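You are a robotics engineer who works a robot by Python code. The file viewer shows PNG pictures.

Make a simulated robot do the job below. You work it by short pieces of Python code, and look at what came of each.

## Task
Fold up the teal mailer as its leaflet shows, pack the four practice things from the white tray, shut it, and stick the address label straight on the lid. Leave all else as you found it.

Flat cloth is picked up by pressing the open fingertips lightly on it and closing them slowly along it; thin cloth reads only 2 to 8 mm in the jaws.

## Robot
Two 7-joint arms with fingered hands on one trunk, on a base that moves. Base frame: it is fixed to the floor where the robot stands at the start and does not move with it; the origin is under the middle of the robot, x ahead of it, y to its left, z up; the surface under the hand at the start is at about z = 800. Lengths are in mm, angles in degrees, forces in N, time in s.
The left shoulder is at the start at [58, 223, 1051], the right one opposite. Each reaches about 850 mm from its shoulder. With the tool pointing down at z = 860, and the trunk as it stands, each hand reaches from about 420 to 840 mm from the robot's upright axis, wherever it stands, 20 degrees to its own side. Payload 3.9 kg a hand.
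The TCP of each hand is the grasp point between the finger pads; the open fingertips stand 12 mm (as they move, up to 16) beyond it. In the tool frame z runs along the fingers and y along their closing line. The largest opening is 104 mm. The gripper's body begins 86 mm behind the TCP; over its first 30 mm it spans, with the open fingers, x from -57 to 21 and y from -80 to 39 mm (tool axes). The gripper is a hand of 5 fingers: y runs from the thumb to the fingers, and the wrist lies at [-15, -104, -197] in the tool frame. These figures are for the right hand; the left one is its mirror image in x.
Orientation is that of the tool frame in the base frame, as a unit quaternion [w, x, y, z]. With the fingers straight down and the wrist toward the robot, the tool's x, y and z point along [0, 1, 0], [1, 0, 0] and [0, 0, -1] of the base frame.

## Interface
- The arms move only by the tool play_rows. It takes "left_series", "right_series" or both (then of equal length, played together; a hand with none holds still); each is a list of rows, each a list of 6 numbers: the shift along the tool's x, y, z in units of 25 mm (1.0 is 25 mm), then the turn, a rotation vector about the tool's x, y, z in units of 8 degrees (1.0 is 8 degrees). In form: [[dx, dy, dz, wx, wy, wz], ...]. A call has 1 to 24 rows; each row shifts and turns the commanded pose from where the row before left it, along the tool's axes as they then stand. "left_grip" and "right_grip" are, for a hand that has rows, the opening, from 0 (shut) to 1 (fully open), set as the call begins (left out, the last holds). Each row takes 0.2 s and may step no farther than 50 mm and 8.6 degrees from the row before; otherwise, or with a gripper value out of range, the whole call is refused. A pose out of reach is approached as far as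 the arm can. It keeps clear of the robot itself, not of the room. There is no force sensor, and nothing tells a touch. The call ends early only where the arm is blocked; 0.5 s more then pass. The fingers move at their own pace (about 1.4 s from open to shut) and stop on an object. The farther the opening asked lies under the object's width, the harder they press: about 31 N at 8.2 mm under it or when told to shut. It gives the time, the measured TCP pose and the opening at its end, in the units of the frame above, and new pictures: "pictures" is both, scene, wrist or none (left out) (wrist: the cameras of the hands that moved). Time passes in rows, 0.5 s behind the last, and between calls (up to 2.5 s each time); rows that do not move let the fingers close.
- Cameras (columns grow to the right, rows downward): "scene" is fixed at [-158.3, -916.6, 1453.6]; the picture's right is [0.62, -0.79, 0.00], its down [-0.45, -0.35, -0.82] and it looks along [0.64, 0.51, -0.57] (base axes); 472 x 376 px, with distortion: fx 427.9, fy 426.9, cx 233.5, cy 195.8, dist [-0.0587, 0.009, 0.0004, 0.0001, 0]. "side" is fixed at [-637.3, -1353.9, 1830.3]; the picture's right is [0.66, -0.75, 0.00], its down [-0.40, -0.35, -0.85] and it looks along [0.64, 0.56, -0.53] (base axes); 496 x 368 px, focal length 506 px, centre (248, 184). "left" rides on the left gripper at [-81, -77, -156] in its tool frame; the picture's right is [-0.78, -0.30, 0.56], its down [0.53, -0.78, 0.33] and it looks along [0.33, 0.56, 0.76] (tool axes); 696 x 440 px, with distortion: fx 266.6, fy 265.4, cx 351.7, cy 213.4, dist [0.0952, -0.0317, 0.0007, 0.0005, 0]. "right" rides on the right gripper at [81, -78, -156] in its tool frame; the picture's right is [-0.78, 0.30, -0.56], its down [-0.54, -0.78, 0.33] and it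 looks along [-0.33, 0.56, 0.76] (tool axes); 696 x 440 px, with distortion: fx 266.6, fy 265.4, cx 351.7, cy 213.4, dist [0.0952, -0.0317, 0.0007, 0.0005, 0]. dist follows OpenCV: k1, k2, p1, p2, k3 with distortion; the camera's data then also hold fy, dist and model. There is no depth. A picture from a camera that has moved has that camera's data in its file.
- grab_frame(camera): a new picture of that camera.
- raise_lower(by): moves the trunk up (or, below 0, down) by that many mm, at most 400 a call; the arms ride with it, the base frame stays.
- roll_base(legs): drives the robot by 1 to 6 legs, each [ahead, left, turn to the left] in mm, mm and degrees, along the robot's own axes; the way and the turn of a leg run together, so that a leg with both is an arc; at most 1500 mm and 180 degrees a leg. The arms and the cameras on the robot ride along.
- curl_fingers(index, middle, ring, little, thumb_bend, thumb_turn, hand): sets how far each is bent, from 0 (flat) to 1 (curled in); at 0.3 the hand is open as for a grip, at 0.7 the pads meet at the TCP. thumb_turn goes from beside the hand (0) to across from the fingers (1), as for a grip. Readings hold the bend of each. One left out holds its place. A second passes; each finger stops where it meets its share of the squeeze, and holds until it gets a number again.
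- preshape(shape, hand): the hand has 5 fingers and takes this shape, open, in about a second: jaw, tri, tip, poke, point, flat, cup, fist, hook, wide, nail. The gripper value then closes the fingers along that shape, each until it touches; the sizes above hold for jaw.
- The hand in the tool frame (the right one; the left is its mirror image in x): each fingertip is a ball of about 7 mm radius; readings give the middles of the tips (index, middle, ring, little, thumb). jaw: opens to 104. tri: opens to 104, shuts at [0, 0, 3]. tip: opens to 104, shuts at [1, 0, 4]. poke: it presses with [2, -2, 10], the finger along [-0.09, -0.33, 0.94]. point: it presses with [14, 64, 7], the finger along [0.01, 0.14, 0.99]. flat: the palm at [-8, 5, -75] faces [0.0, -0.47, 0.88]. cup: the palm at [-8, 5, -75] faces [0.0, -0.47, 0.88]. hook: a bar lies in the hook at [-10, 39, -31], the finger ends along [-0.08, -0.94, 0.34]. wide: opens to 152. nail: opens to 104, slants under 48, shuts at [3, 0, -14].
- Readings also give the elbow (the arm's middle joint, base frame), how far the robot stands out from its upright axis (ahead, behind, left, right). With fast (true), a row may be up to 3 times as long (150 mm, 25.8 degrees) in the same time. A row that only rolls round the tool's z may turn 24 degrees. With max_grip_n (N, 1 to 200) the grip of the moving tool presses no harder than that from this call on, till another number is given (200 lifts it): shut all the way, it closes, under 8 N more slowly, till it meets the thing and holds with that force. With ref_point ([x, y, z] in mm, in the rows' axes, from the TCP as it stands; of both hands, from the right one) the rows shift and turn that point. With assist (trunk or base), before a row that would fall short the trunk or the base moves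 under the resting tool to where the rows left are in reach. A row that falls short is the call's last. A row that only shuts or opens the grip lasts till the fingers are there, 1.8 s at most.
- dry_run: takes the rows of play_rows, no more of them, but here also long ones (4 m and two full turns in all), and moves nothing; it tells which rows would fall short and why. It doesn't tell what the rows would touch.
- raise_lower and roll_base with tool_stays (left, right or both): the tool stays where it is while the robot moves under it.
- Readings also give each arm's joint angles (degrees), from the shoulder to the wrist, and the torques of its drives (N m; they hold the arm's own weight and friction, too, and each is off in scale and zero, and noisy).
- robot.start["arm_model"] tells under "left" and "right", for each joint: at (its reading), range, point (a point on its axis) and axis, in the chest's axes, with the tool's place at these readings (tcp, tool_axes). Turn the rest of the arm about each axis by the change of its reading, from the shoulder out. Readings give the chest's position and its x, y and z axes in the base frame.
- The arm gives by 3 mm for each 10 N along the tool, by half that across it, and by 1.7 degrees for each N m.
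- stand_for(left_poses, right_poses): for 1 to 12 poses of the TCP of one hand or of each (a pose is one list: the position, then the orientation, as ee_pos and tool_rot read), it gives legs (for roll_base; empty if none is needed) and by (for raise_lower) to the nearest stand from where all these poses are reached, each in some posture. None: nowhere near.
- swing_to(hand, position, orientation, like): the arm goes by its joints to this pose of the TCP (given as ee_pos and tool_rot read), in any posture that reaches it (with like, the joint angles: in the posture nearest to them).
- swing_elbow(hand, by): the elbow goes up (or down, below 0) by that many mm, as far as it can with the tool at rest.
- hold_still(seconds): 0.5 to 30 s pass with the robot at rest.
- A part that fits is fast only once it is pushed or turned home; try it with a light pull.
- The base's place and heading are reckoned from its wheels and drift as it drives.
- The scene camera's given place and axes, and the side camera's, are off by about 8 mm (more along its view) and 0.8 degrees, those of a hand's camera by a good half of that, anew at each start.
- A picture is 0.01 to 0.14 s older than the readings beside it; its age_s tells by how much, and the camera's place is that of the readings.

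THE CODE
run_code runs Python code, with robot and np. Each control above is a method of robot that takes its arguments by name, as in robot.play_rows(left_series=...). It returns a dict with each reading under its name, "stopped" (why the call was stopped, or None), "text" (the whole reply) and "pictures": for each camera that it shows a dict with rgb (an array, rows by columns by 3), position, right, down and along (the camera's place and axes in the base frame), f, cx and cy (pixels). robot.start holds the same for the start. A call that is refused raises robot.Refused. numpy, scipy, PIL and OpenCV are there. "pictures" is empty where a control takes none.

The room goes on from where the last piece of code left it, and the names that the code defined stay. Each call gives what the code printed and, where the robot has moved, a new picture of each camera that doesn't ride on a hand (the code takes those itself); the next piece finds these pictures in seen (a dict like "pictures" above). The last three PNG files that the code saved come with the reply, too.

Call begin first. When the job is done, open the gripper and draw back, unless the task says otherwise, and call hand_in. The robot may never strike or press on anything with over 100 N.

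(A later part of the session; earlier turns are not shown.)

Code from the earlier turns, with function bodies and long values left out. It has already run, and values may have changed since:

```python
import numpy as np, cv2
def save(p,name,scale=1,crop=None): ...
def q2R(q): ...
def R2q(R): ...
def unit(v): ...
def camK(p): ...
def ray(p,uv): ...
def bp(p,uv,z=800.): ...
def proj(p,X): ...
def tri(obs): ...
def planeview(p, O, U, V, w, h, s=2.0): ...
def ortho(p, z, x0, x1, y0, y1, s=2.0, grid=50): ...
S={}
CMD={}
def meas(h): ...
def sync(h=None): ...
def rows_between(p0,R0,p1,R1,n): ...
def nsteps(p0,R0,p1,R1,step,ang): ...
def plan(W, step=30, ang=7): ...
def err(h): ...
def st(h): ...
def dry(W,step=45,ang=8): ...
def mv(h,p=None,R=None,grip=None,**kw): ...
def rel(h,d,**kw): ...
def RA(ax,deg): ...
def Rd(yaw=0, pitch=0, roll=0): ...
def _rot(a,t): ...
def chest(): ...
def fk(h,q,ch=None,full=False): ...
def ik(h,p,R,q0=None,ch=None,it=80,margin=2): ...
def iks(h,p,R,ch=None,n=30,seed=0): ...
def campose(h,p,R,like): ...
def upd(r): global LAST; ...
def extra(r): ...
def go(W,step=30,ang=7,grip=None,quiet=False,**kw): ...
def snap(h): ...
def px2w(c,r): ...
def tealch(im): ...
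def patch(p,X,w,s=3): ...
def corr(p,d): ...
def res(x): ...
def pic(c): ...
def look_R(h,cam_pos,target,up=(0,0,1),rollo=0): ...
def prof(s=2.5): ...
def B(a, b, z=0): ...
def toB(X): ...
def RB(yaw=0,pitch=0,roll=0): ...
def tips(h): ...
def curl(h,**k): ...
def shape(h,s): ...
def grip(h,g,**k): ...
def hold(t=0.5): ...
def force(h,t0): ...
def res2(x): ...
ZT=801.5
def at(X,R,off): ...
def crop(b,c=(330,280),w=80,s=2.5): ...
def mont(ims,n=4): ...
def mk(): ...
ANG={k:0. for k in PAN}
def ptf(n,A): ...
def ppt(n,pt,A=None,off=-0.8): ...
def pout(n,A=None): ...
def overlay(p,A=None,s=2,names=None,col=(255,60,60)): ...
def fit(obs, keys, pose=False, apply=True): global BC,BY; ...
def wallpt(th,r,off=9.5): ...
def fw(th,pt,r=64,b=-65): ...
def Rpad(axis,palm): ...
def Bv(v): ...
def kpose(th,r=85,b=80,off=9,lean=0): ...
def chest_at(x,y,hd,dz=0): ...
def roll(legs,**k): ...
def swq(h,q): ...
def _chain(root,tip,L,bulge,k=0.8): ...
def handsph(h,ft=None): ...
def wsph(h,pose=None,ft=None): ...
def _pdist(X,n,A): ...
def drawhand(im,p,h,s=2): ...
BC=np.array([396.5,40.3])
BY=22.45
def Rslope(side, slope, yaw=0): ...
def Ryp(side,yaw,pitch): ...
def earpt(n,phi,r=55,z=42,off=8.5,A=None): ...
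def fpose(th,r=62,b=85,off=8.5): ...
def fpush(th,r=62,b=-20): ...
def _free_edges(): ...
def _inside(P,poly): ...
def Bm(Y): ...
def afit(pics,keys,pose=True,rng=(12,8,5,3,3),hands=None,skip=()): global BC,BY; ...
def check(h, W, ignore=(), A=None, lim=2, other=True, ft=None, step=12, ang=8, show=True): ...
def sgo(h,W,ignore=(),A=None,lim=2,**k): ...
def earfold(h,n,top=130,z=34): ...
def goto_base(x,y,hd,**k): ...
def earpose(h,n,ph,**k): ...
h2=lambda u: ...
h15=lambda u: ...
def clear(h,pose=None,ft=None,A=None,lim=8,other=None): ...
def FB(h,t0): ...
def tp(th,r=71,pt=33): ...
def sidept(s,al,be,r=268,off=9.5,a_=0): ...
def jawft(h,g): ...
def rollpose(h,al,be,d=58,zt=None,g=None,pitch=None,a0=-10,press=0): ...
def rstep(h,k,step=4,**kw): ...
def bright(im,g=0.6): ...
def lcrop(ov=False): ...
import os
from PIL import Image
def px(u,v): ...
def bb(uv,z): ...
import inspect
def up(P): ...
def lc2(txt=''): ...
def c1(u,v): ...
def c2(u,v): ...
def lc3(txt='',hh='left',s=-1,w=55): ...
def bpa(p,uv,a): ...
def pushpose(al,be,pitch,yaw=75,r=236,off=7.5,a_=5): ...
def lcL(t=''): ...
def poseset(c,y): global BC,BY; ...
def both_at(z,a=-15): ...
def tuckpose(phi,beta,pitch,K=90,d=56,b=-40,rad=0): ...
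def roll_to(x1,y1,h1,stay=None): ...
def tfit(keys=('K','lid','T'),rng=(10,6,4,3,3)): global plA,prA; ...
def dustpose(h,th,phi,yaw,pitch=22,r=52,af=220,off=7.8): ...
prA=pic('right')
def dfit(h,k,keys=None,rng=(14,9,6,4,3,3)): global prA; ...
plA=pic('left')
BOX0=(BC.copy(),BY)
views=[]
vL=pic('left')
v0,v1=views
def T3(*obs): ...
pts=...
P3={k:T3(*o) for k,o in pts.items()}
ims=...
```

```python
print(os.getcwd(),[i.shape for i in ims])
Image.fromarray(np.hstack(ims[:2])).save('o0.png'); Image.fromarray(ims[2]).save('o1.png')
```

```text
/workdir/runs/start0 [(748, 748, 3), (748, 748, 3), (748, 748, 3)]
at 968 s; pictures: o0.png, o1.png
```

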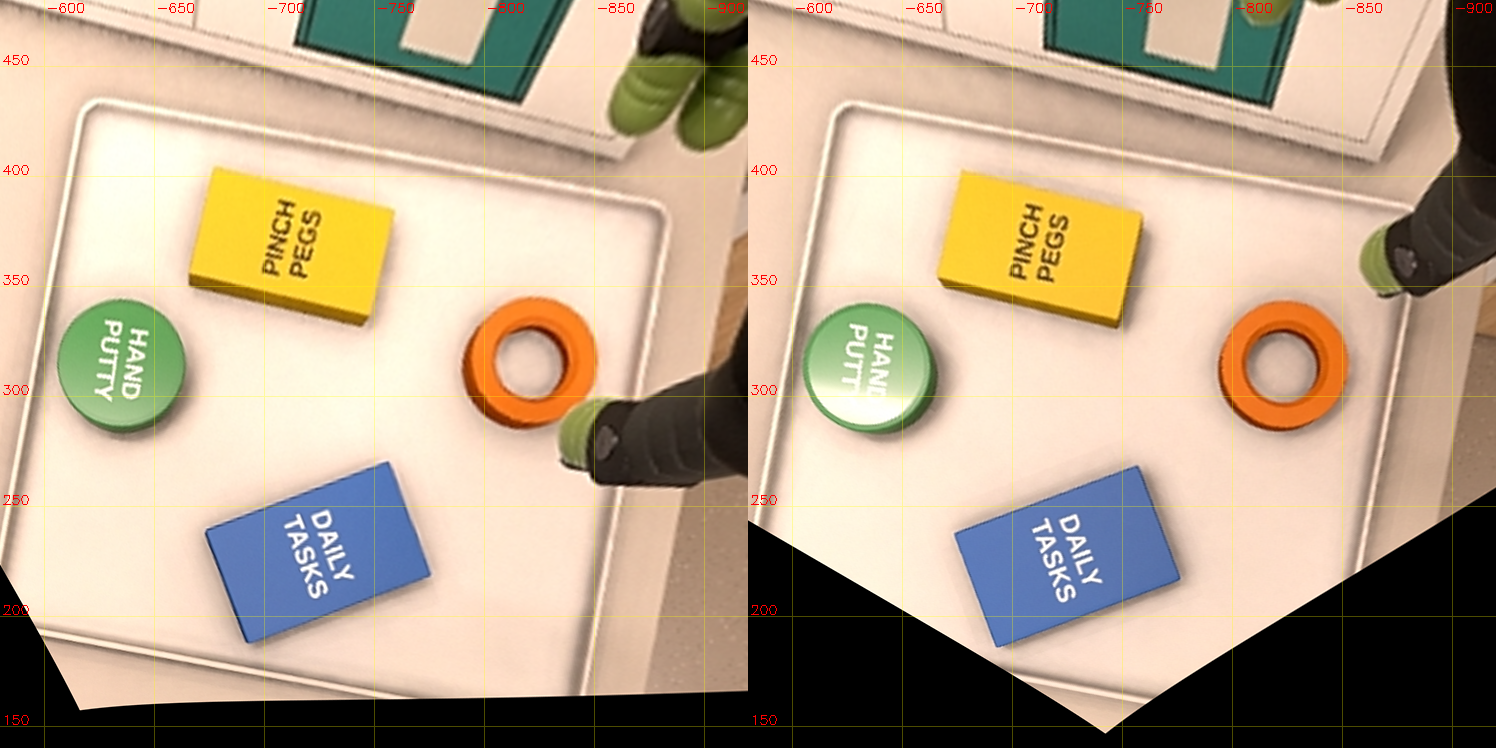

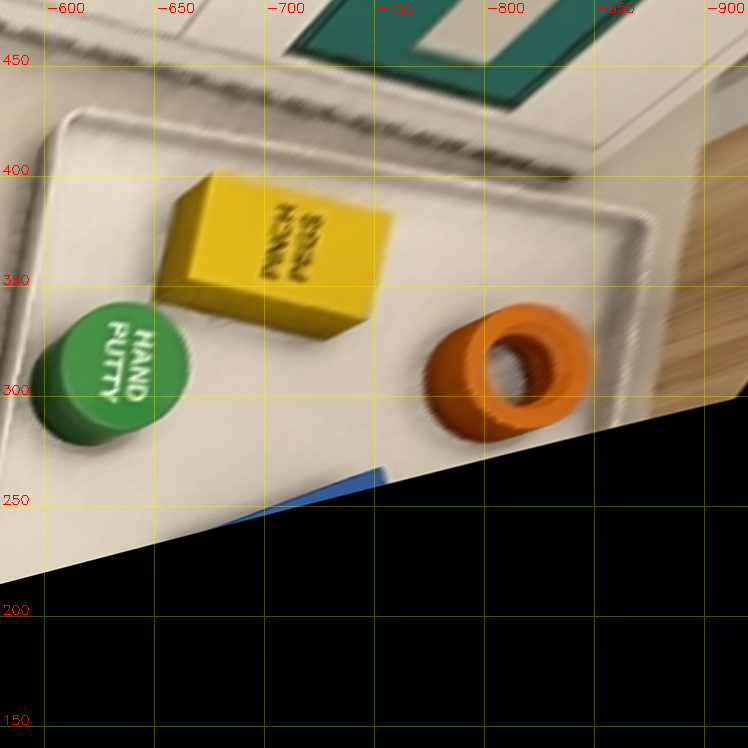

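```python
def RF(x,y,z):  # robot frame -> base frame
    X,Y,hd=S['robot x, y, heading']; return np.array([X,Y,0])+RA([0,0,1],hd)@np.array([x,y,z],float)
hd=S['robot x, y, heading'][2]
wl=[(RF(470,260,1010),Rd(hd-20,15))]; print(dry({'left':wl})); sgo('left',wl,step=25)
IT={'blue':dict(c=(228,-724.5),yaw=20.3,top=818,w=54),'yellow':dict(c=(368.5,-712),yaw=-13.5,top=816.5,w=52),'green':dict(c=(314.5,-635.5),yaw=-11,top=818,w=57),'ring':dict(c=(315,-822),yaw=0,top=816,w=57)}
h='right'
shape(h,'tri'); grip(h,0.68,max_grip_n=31); print(np.array(S['right_fingertips']).round(1).tolist(),S['right_finger_gap'])
def above(n,dz,ox=-1.5,oy=0):
    it=IT[n]; R=Rd(it['yaw'],0); return at(np.array([*it['c'],it['top']+dz]),R,np.array([ox,oy,0])),R
def abv(n,dz,ox=-1.5,oy=0):
    it=IT[n]; R=Rd(it['yaw'],0); return at(np.array([*it['c'],it['top']+dz]),R,np.array([ox,oy,0.]))
W=[abv('blue',110),abv('blue',35)]; print(W[1][0],dry({h:W+[abv('blue',0)]}))
sgo(h,W,step=25)
def look(n,w=75):
    p=pic('right'); it=IT[n]; x,y=it['c']; o=ortho(p,it['top'],x-w,x+w,y-w,y+w,5,25).copy()
    for t in tips('right')[[0,1,4]]: cv2.circle(o,(int((y+w-t[1])*5),int((x+w-t[0])*5)),37,(255,0,255),1)
    cv2.drawMarker(o,(w*5,w*5),(255,0,0),0,20); Image.fromarray(o).save('o0.png'); return p
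p=look('blue')
```

```text
every row is in reach
left fingertips at the last pose, as now bent (base frame): [[359.0, -337.0, 1016.0], [368.0, -323.0, 1016.0], [376.0, -309.0, 1020.0], [382.0, -294.0, 1032.0], [302.0, -296.0, 999.0]]
left: p=[ 331.4 -314.3 1011.6] err=[ 0.  -2.3  1.6] rot_err=[-0.  -0.1  0. ] gap=57.5 q=[83, 74, -45, 128, 77, -72, 33] elb=[81, 18, 1038]
[[8.9, 43.2, 4.5], [-8.9, 43.6, 3.8], [-25.0, -6.7, -54.7], [-35.5, -8.3, -61.4], [0.0, -41.4, 1.9]] 71.0
[ 227.5 -723.1  853. ] every row is in reach
right fingertips at the last pose, as now bent (base frame): [[264.0, -701.0, 813.0], [272.0, -718.0, 813.0], [229.0, -751.0, 872.0], [232.0, -761.0, 879.0], [188.0, -739.0, 814.0]]
right: p=[ 226.6 -724.6  853.6] err=[-0.9 -1.5  0.6] rot_err=[ 0.2  0.  -0.2] gap=71.3 q=[102, 63, -92, 131, 66, -60, 44] elb=[-51, -1017, 1054]
at 973 s; pictures: scene, side, o0.png
```

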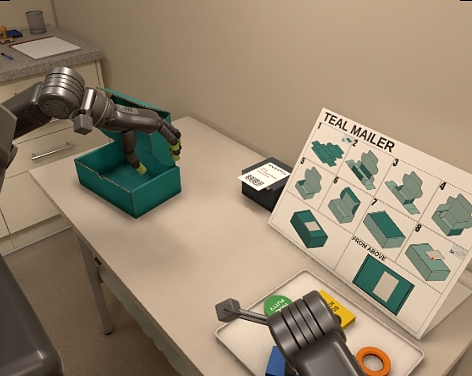

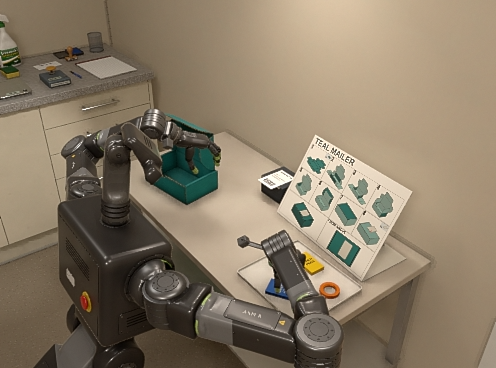

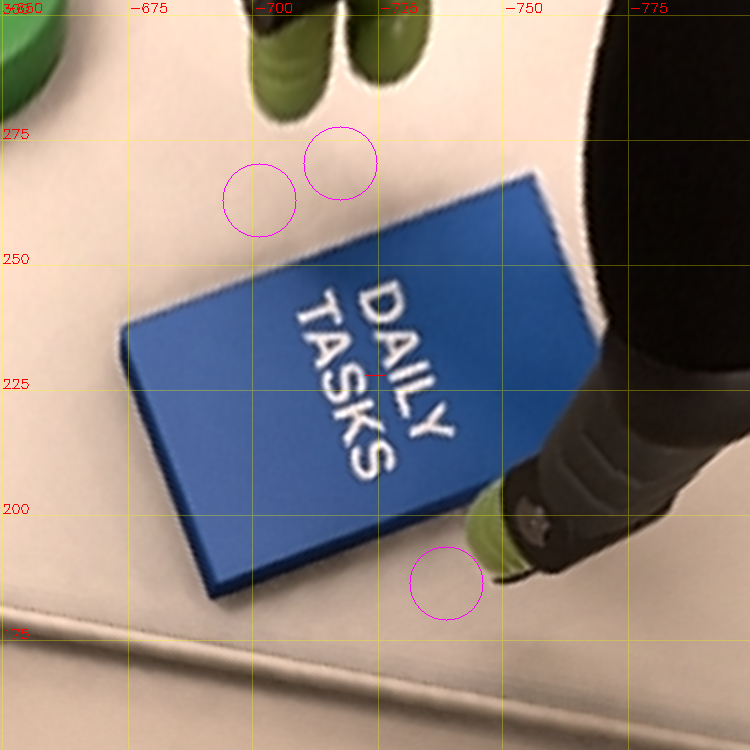

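```python
def abv(n,dz,ox=-1.5,oy=0.8):
    it=IT[n]; R=Rd(it['yaw'],1.5); return at(np.array([*it['c'],it['top']+dz]),R,np.array([ox,oy,0.]))
def pick(n,ox=-1.5,oy=0.8,N=12,ztouch=None):
    h='right'; top=IT[n]['top']
    assert go({h:[abv(n,826-top,ox,oy)]},step=10,quiet=True); hold(0.5); tq=np.array(S['right_joint torques'])
    for z in np.arange(820,807,-2.):
        assert go({h:[abv(n,z-top,ox,oy)]},step=3,quiet=True); f=force(h,tq); zm=meas(h)[0][2]
        print(z,round(zm,1),f.round(1),tips(h)[[0,1,4],2].round(1))
        if f[2]>2.5 or zm-z>2.2: break
    assert go({h:[abv(n,zm+0.5-top,ox,oy)]},step=3,quiet=True)
    grip(h,0.0,max_grip_n=N); hold(1.0); print('gap',S['right_finger_gap'],force(h,tq).round(1),meas(h)[0].round(1),np.array(S['right_fingertips'])[[0,1,4]].round(1).tolist())
    zg=meas(h)[0][2]; p,R=CMD[h]
    assert go({h:[(p+[0,0,16],R)]},step=4,quiet=True); print('lifted gap',S['right_finger_gap'])
    return zg
zg=pick('blue'); save(pic('right'),'a.png',2)
```

```text
820.0 819.3 [-0.8 -0.3  1. ] [816.5 815.9 814.5]
818.0 817.6 [ 0.1 -0.3  0.5] [814.8 814.2 812.8]
816.0 816.5 [-1.2 -0.2  2.6] [813.7 813.1 812.1]
gap 49.4 [-0.5 -0.4  1.5] [ 226.3 -726.2  816.7] [[8.6, 31.0, 4.5], [-9.4, 31.3, 3.5], [0.1, -35.2, 3.1]]
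lifted gap 49.4
at 981 s; pictures: scene, side, a.png
```

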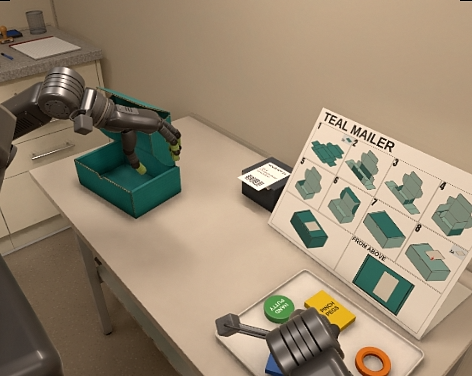

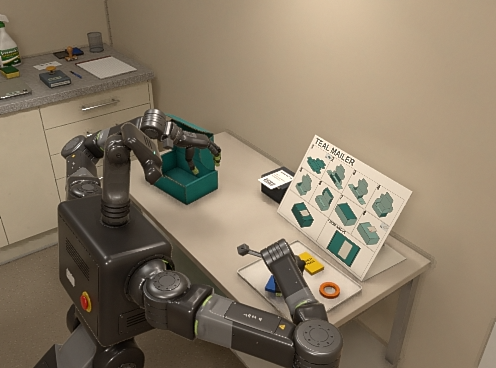

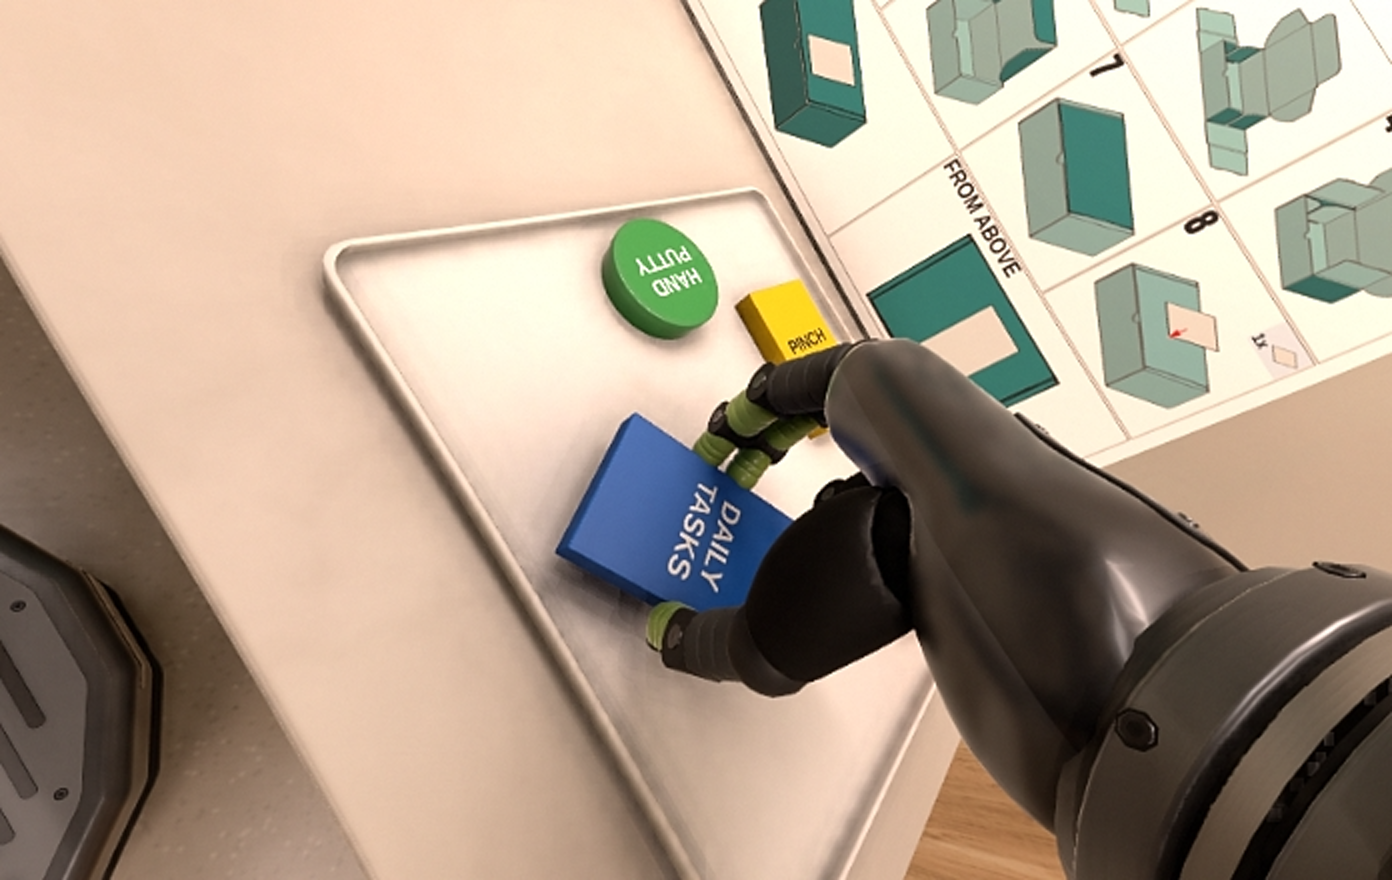

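```python
def carry():
    p,R=CMD['right']; hd=S['robot x, y, heading'][2]
    assert go({'right':[(np.array([p[0],p[1],900.]),R),(RF(470,-190,945),Rd(hd+5,1.5))]},step=20,ang=5,quiet=True)
    roll_to(-150,-130,-2); print('gap',S['right_finger_gap'])
carry()
poseset(*BOX0)
sgo('right',[(B(-90,-60,140),RB(0,1.5))],step=20)
tfit(('F','K','lid','T','DR','DL')); Image.fromarray(overlay(plA)).save('a.png'); Image.fromarray(overlay(prA)).save('b.png')
```

```text
roll None {} [-148.5, -136.4, -1.7]
gap 49.5
right: p=[ 324.6 -143.7  940.3] err=[ 0.2  0.8 -1.2] rot_err=[-0.1 -0.1 -0.1] gap=48.8 q=[115, 20, -87, 113, 67, -94, 92] elb=[207, -459, 1122]
{'F': 89.4, 'K': 84.0, 'lid': 11.7, 'T': 52.5, 'DR': 86.3, 'DL': 91.8} [414.  -80.8] -2.34 med 0.51 n 207
at 989 s; pictures: scene, side, a.png, b.png
```

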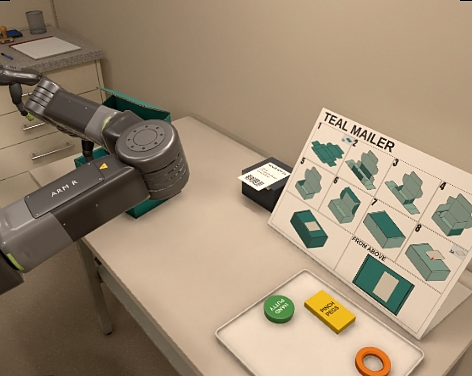

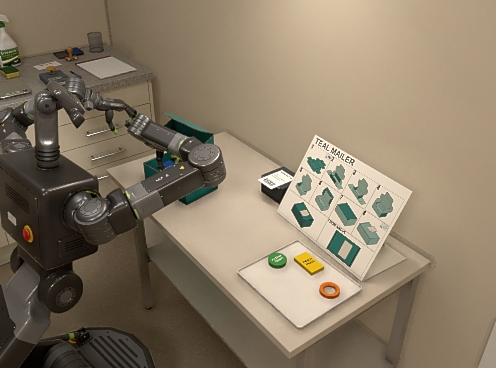

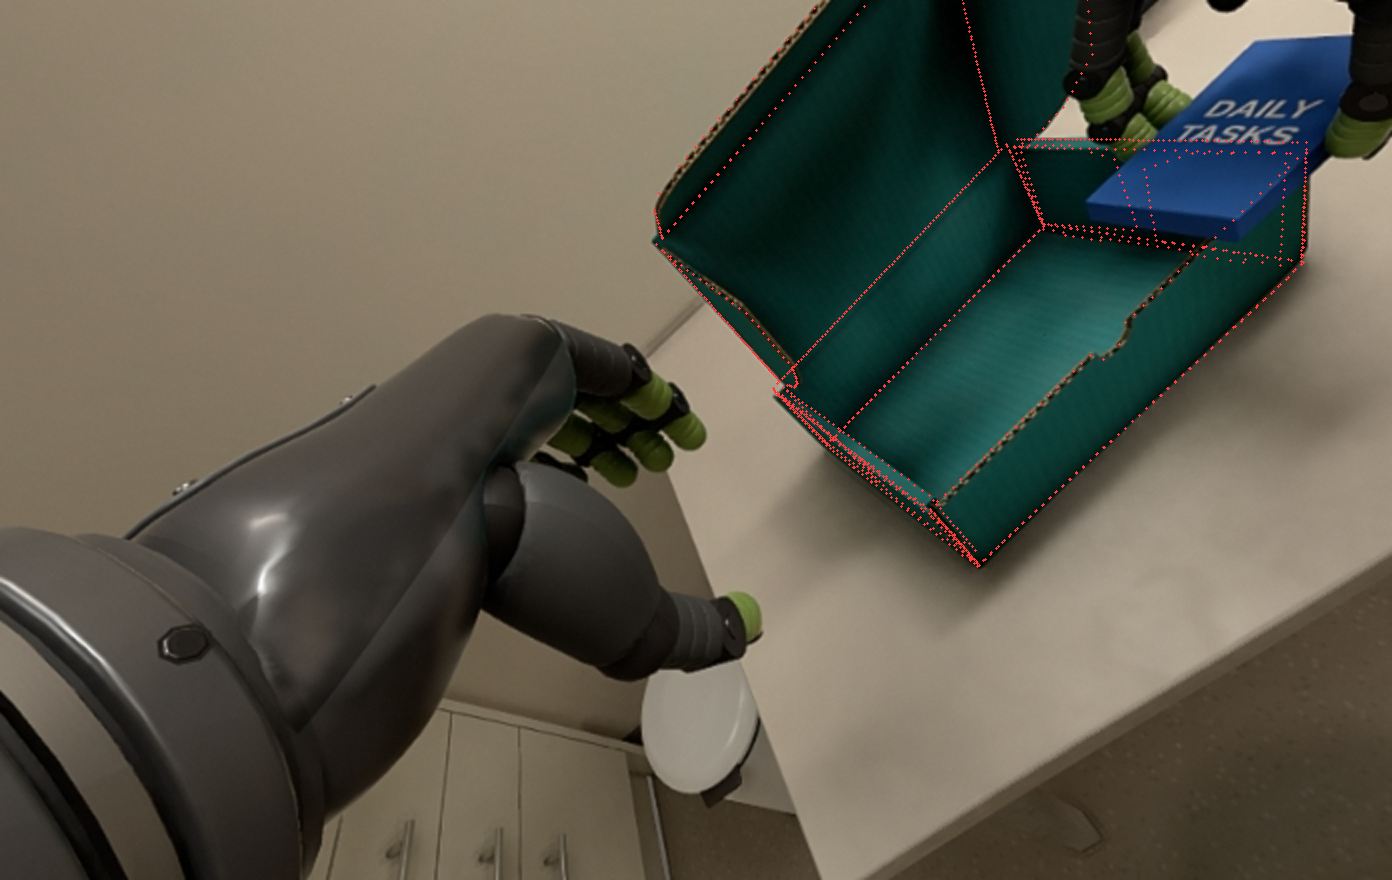

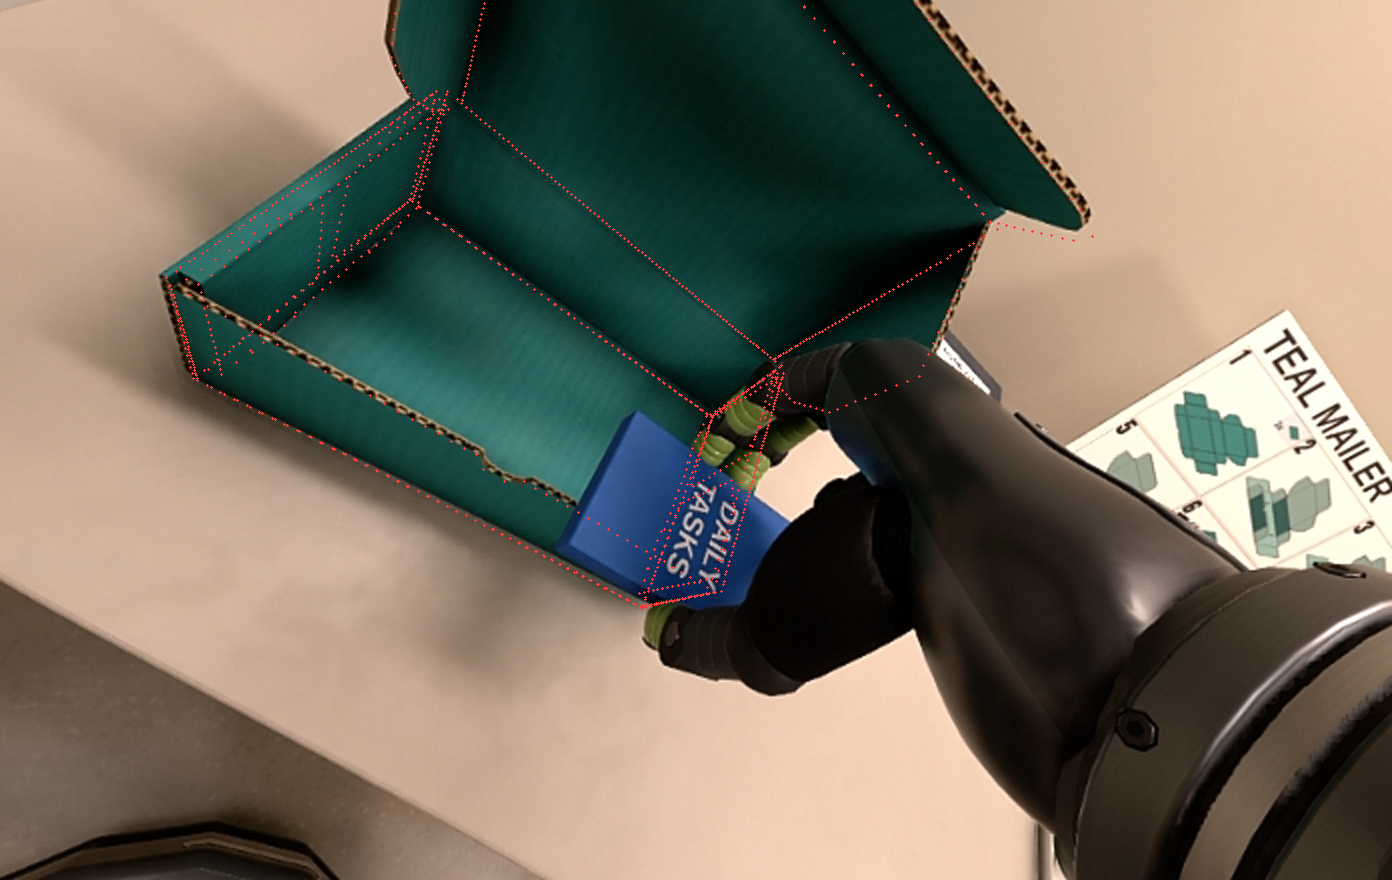

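```python
AK=dict(F=88.8,K=88.1,lid=4.0,T=60,DR=90,DL=91)
def posefit():
    global plA,prA
    ANG.update(AK); plA=pic('left'); prA=pic('right')
    afit([plA,prA],[],skip=('IR','PR','eFR','eKR','IL','PL','eFL','eKL','T'),rng=(14,9,6,4,3,3))
posefit(); Image.fromarray(overlay(prA)).save('b.png')
def place(a,b,z0,g_open=0.63):
    h='right'; R=RB(0,1.5)
    sgo(h,[(B(-20,b,120),R),(B(a,b,100),R),(B(a,b,z0+12),R)],step=15,lim=3); hold(0.5); tq=np.array(S['right_joint torques'])
    for z in np.arange(z0+5,z0-8,-2.):
        assert go({h:[(B(a,b,z),R)]},step=3,quiet=True); f=force(h,tq); zm=meas(h)[0][2]-ZT
        print(z,round(zm,1),f.round(1))
        if f[2]>2.2 or zm-z>2.2: break
    assert go({h:[(B(a,b,zm+0.5),R)]},step=3,quiet=True)
    grip(h,g_open,max_grip_n=31); hold(0.5)
    assert go({h:[(B(a,b,z0+25),R),(B(a-3,b,95),R),(B(-50,b-10,135),R)]},step=12,quiet=True)
print(dry({'right':[(B(-20,48,120),RB(0,1.5)),(B(6,48,14),RB(0,1.5))]}))
place(6,48,13.7)
save(pic('right'),'a.png',2)
```

```text
{} [414.2 -81. ] -2.44 med 0.52 n 156
every row is in reach
right fingertips at the last pose, as now bent (base frame): [[455.0, -26.0, 813.0], [454.0, -44.0, 813.0], [417.0, -59.0, 881.0], [414.0, -70.0, 887.0], [389.0, -31.0, 812.0]]
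CONFLICT ['1:hand:cam-index1:4', '2:hand:cam-index1:5', '1:hand:cam-index1:6', '2:hand:cam-index1:6', '2:hand:cam-index2:8', '1:hand:cam-palm:9', '0:hand:cam-palm:9', '2:hand:cam-index2:9', '2:hand:cam-index3:10', '2:hand:cam-index3:12']
Traceback (most recent call last):
  File "code151", line 18, in <module>
    place(6,48,13.7)
    ~~~~~^^^^^^^^^^^
  File "code151", line 9, in place
    sgo(h,[(B(-20,b,120),R),(B(a,b,100),R),(B(a,b,z0+12),R)],step=15,lim=3); hold(0.5); tq=np.array(S['right_joint torques'])
    ~~~^^^^^^^^^^^^^^^^^^^^^^^^^^^^^^^^^^^^^^^^^^^^^^^^^^^^^^^^^^^^^^^^^^^^
RuntimeError: conflict
at 989 s; pictures: scene, side, b.png
```

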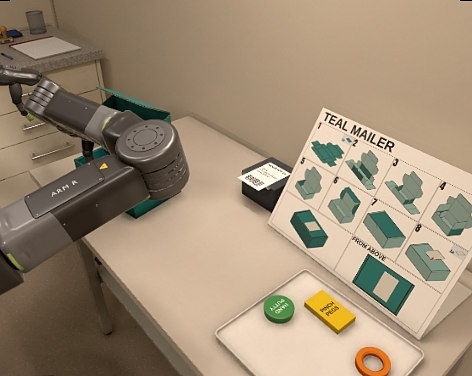

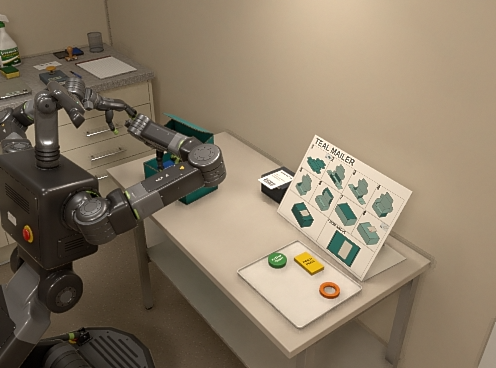

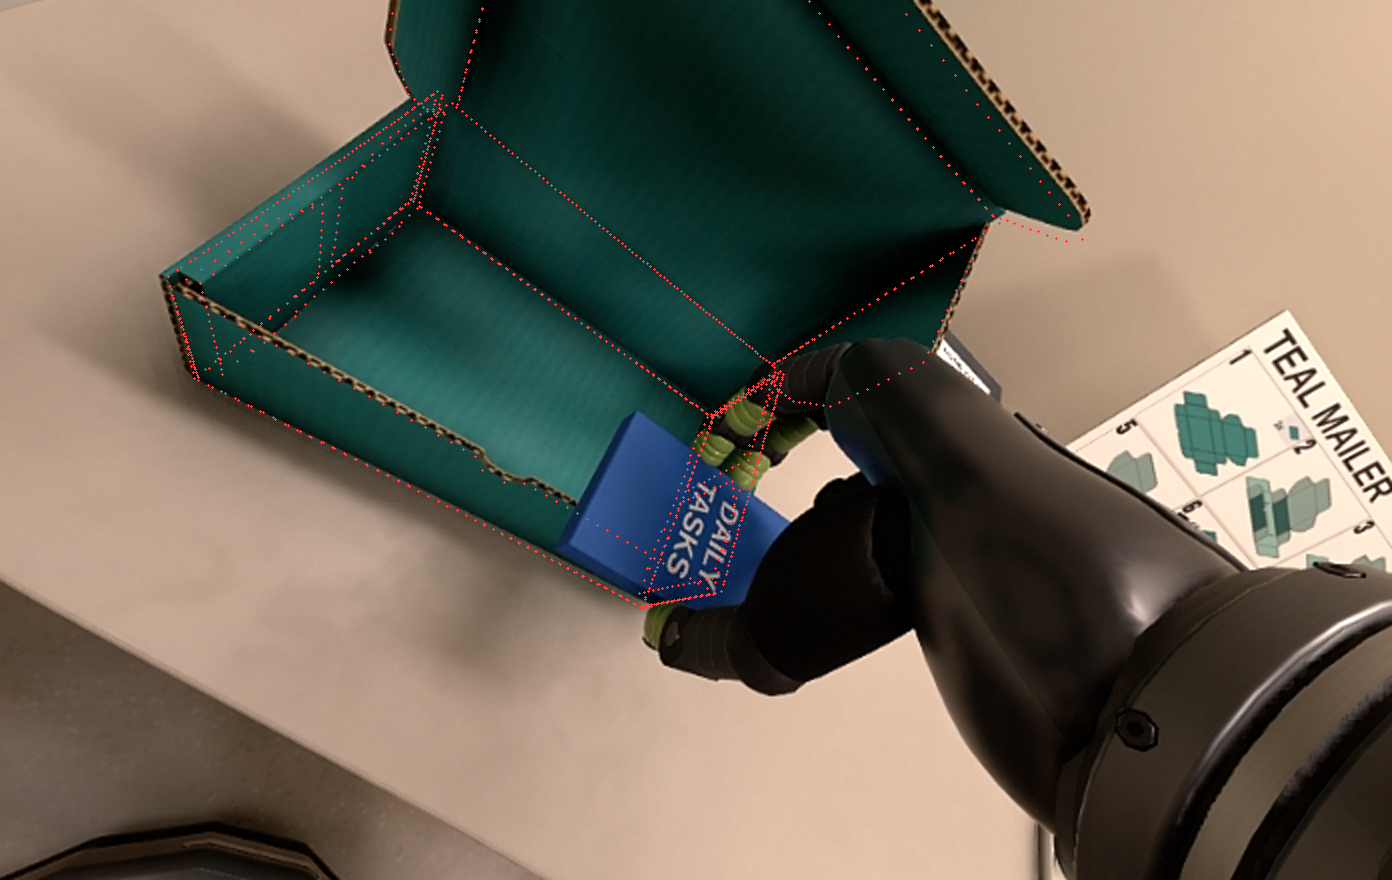

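```python
hd=S['robot x, y, heading'][2]
wl=[(RF(480,370,1010),Rd(hd-25,12))]; print(dry({'left':wl})); sgo('left',wl,step=25)
place(6,48,13.7)
save(pic('right'),'a.png',2)
```

```text
every row is in reach
left fingertips at the last pose, as now bent (base frame): [[372.0, 197.0, 1013.0], [379.0, 213.0, 1013.0], [387.0, 227.0, 1018.0], [393.0, 242.0, 1030.0], [311.0, 235.0, 999.0]]
left: p=[ 343.1  220.3 1009. ] err=[ 0.8  1.1 -1. ] rot_err=[-0.3  0.2 -0. ] gap=57.5 q=[81, 84, -44, 110, 96, -67, 2] elb=[-26, 409, 1045]
right: p=[423.8 -33.4 828.4] err=[ 1.5 -0.1  1.2] rot_err=[-0.1 -0.4  0.1] gap=49.0 q=[98, -2, -93, 78, 51, -81, 85] elb=[228, -338, 1044]
18.7 20.4 [-0.4 -0.8  0.8]
16.7 18.4 [ 0.2 -0.4  0.2]
14.7 15.3 [-0.2 -0.5  0.4]
12.7 14.1 [-0.2 -0.3  2.2]
10.7 13.9 [-0.6 -0.9  4.6]
at 1004 s; pictures: scene, side, a.png
```

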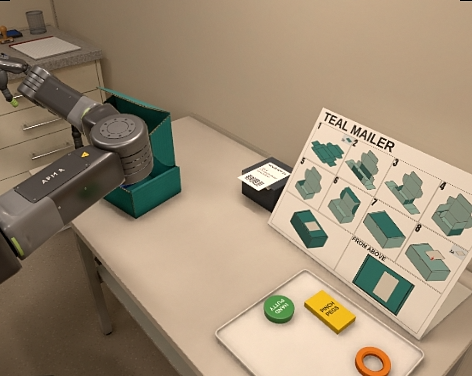

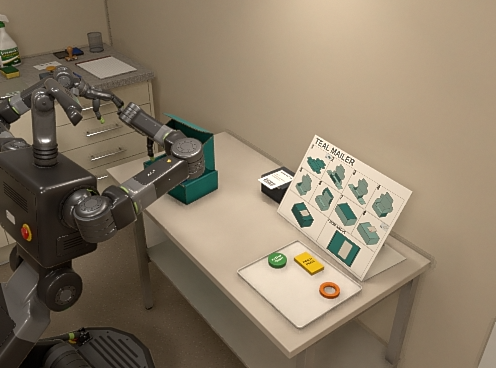

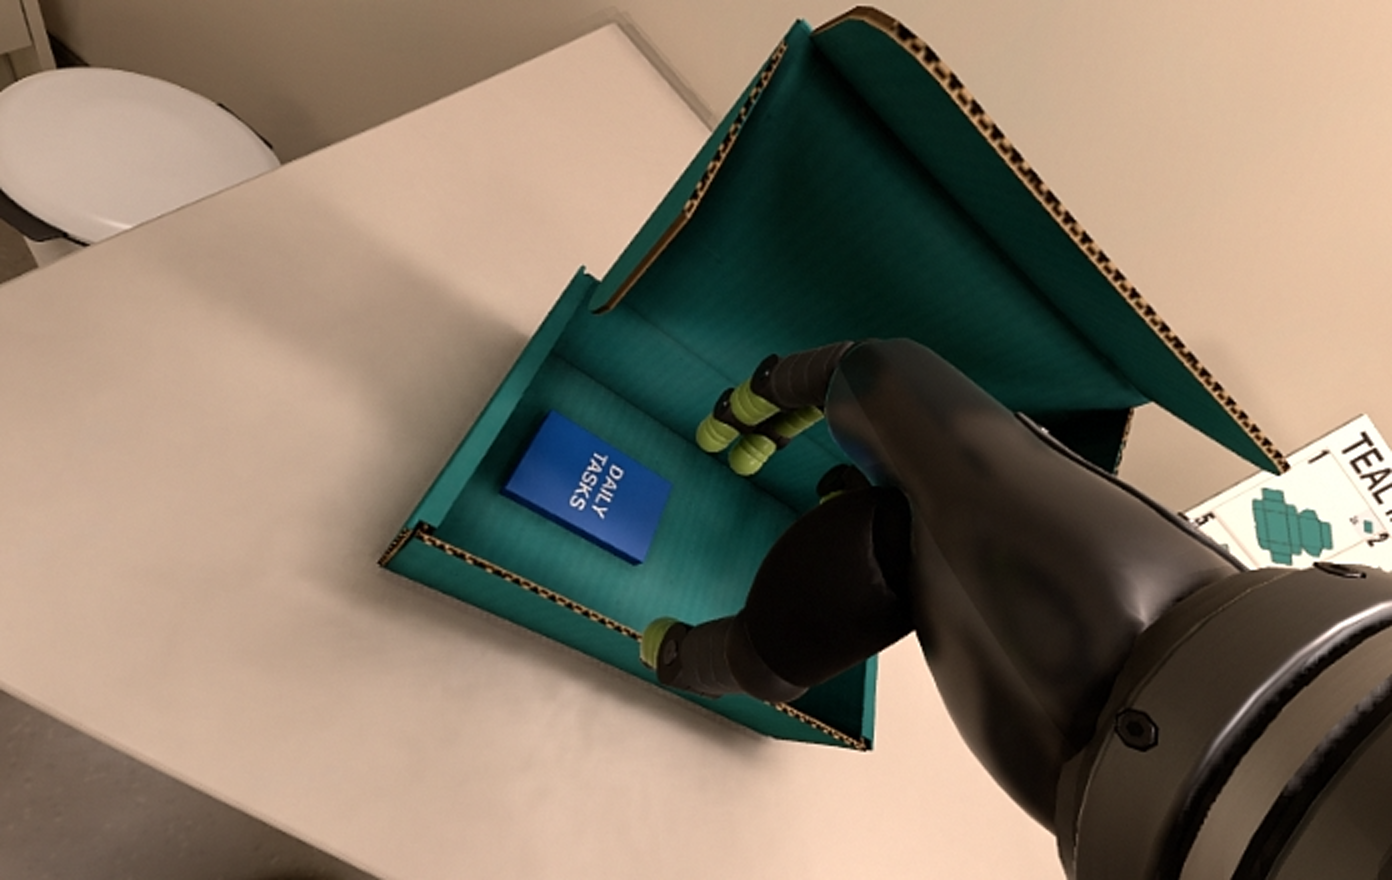

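```python
def roll_check(x1,y1,h1,lim=25):
    x,y,hd=S['robot x, y, heading']; out=[]
    for hh in ('left','right'):
        p,R=CMD[hh]; ft=np.array(S[hh+'_fingertips'])
        pl_=RA([0,0,1],-hd)@(p-[x,y,0]); Rl=RA([0,0,1],-hd)@R
        for t in np.linspace(0,1,21):
            Rb=RA([0,0,1],hd+(h1-hd)*t); o=np.array([x+(x1-x)*t,y+(y1-y)*t,0])
            import io,contextlib
            with contextlib.redirect_stdout(io.StringIO()) as f: r=clear(hh,(o+Rb@pl_,Rb@Rl),ft,ANG,lim=lim)
            if r: out.append((hh,round(t,2),r))
    return out
hd=S['robot x, y, heading'][2]
sgo('right',[(B(-90,-20,150),RB(0,1.5)),(RF(470,-190,960),Rd(hd+5,1.5))],step=25)
wl=[(RF(430,370,1000),Rd(hd-40,5))]; print(dry({'left':wl})); sgo('left',wl,step=25)
rc=roll_check(-180,-490,-11); print(rc); assert not rc
roll_to(-180,-490,-11)
grip('right',0.6)
W=[abv('yellow',110,oy=3),abv('yellow',35,oy=3)]; print(dry({'right':W+[abv('yellow',0)]}))
sgo('right',W,step=25); p=look('yellow')
```

```text
right: p=[ 315.5 -340.5  960.7] err=[-0.2 -0.2  0.7] rot_err=[ 0.2 -0.2  0.1] gap=64.6 q=[107, 58, -78, 126, 70, -85, 63] elb=[81, -633, 1086]
every row is in reach
left fingertips at the last pose, as now bent (base frame): [[315.0, 192.0, 999.0], [327.0, 205.0, 999.0], [338.0, 216.0, 1003.0], [348.0, 228.0, 1015.0], [266.0, 244.0, 994.0]]
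left: p=[290.9 219.7 999.6] err=[-1.4 -1.  -0.4] rot_err=[-0.1 -0.2 -0.2] gap=57.5 q=[80, 86, -44, 110, 109, -75, -15] elb=[-45, 411, 1057]
[]
roll None {} [-182.9, -485.5, -10.4]
every row is in reach
right fingertips at the last pose, as now bent (base frame): [[407.0, -711.0, 814.0], [403.0, -729.0, 814.0], [353.0, -733.0, 871.0], [350.0, -744.0, 878.0], [330.0, -702.0, 813.0]]
right: p=[ 365.4 -709.4  852.6] err=[-0.5  0.4  1.2] rot_err=[-0.1  0.1  0. ] gap=61.6 q=[96, 36, -88, 104, 51, -79, 74] elb=[72, -942, 1044]
at 1014 s; pictures: scene, side, o0.png
```

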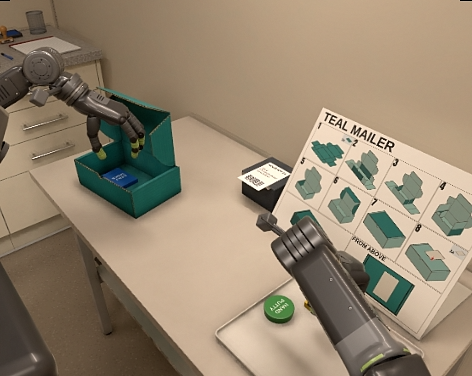

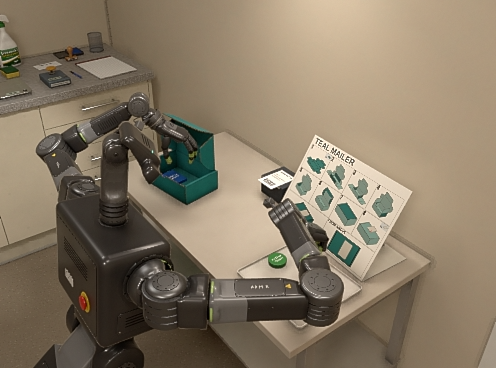

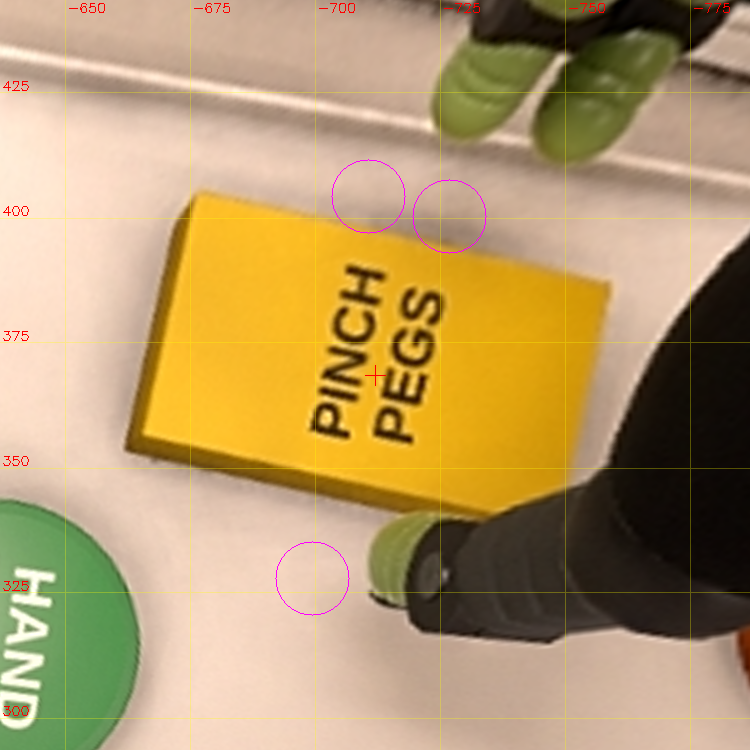

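```python
IT['yellow']['c']=(371.5,-712.5)
assert go({'right':[abv('yellow',22,ox=-5,oy=0.3)]},step=8,quiet=True); p=look('yellow')
zg=pick('yellow',ox=-5,oy=0.3); save(pic('right'),'a.png',2)
```

```text
820.0 819.7 [ 0.1  0.1 -0.4] [816.2 816.2 816.1]
818.0 818.4 [-0.8 -0.3  0.9] [815.  815.  814.7]
816.0 816.1 [-0.8 -0.4  0.7] [812.7 812.7 812.4]
814.0 816.8 [-1.1 -0.6  2.8] [813.4 813.4 813.1]
gap 42.1 [ 0.  -0.1 -0.1] [ 371.1 -708.3  818.4] [[9.2, 24.2, 4.2], [-7.8, 25.1, 3.7], [0.1, -34.4, 2.7]]
lifted gap 42.1
at 1023 s; pictures: scene, side, o0.png, a.png
```

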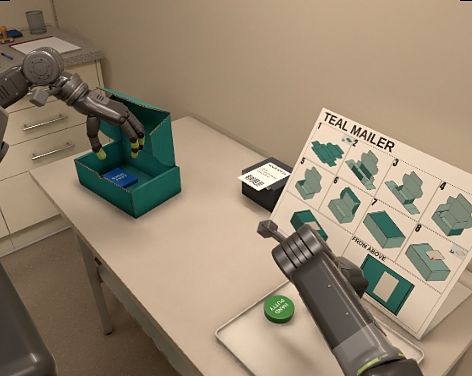

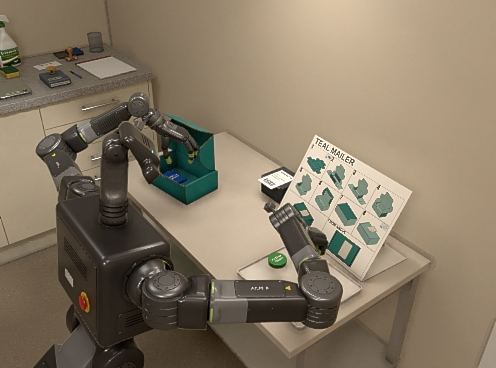

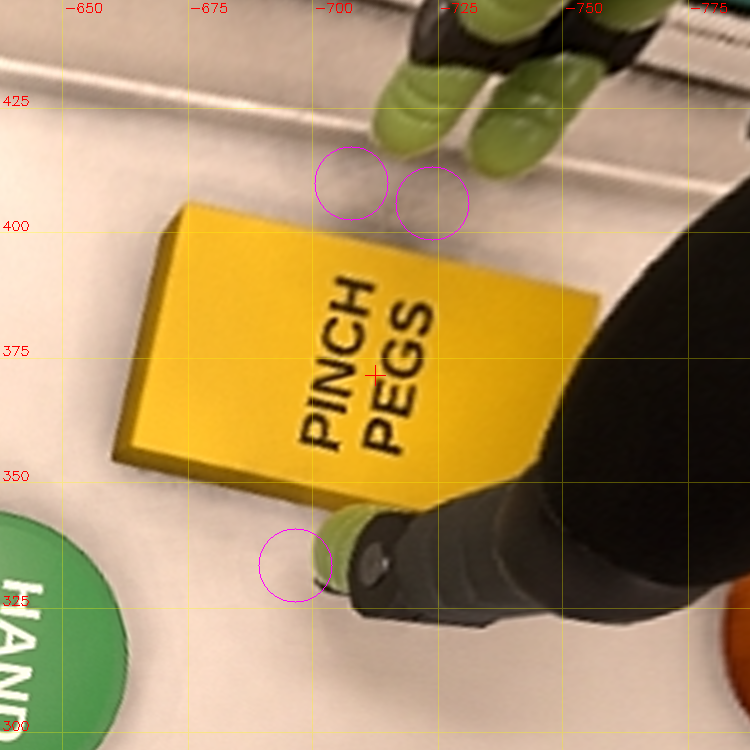

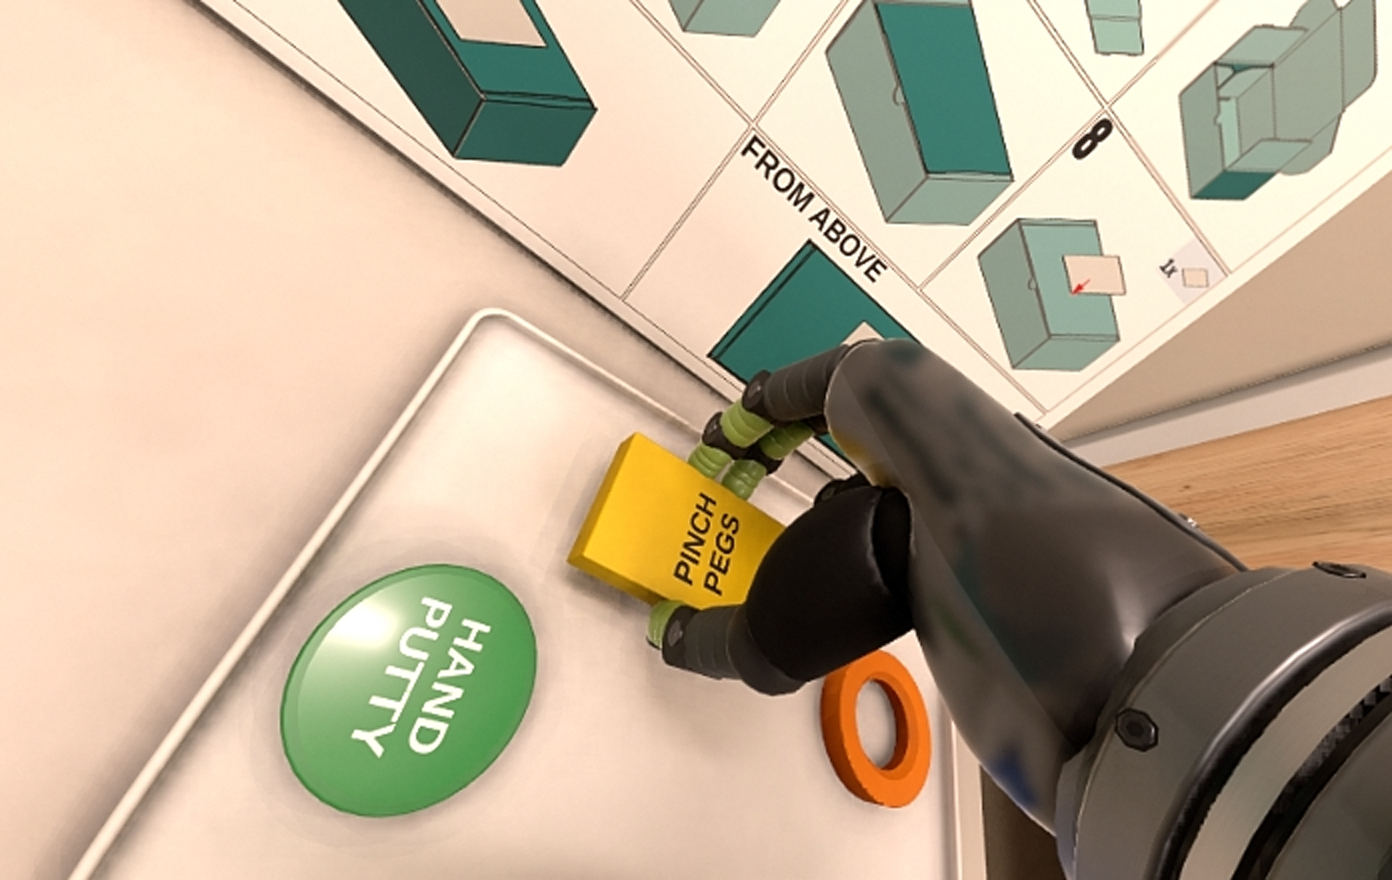

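```python
p=pic('right'); print(meas('right')[0])
for z in (816.5,824,832.5):
    q=[bp(p,(np.array(u)-0.5)/2,z) for u in [(635,434),(578,556),(782,523)]]; print(z,[x.round(1).tolist() for x in q],np.linalg.norm(q[0]-q[1]))
print(tips('right').round(1))
save(p,'a.png',6,(270,200,420,340)); pl_=pic('left'); u=proj(pl_,np.array([371,-712,825.])).astype(int); print(u); 
save(pic('side'),'b.png',10,(270,220,350,290))
```

```text
[ 370.2 -707.4  834.4]
816.5 [[407.7, -681.3, 816.5], [354.8, -668.7, 816.5], [392.0, -761.3, 816.5]] 54.31660762223033
824 [[403.5, -678.0, 824.0], [352.9, -666.0, 824.0], [388.5, -754.6, 824.0]] 52.02177127055473
832.5 [[398.7, -674.3, 832.5], [350.6, -662.8, 832.5], [384.5, -747.0, 832.5]] 49.42095673865563
[[ 396.  -704.1  830.8]
 [ 392.9 -720.9  831.4]
 [ 358.6 -729.5  900.1]
 [ 353.6 -741.4  904.4]
 [ 336.9 -699.3  830.8]]
[468   3]
at 1023 s; pictures: a.png, b.png
```

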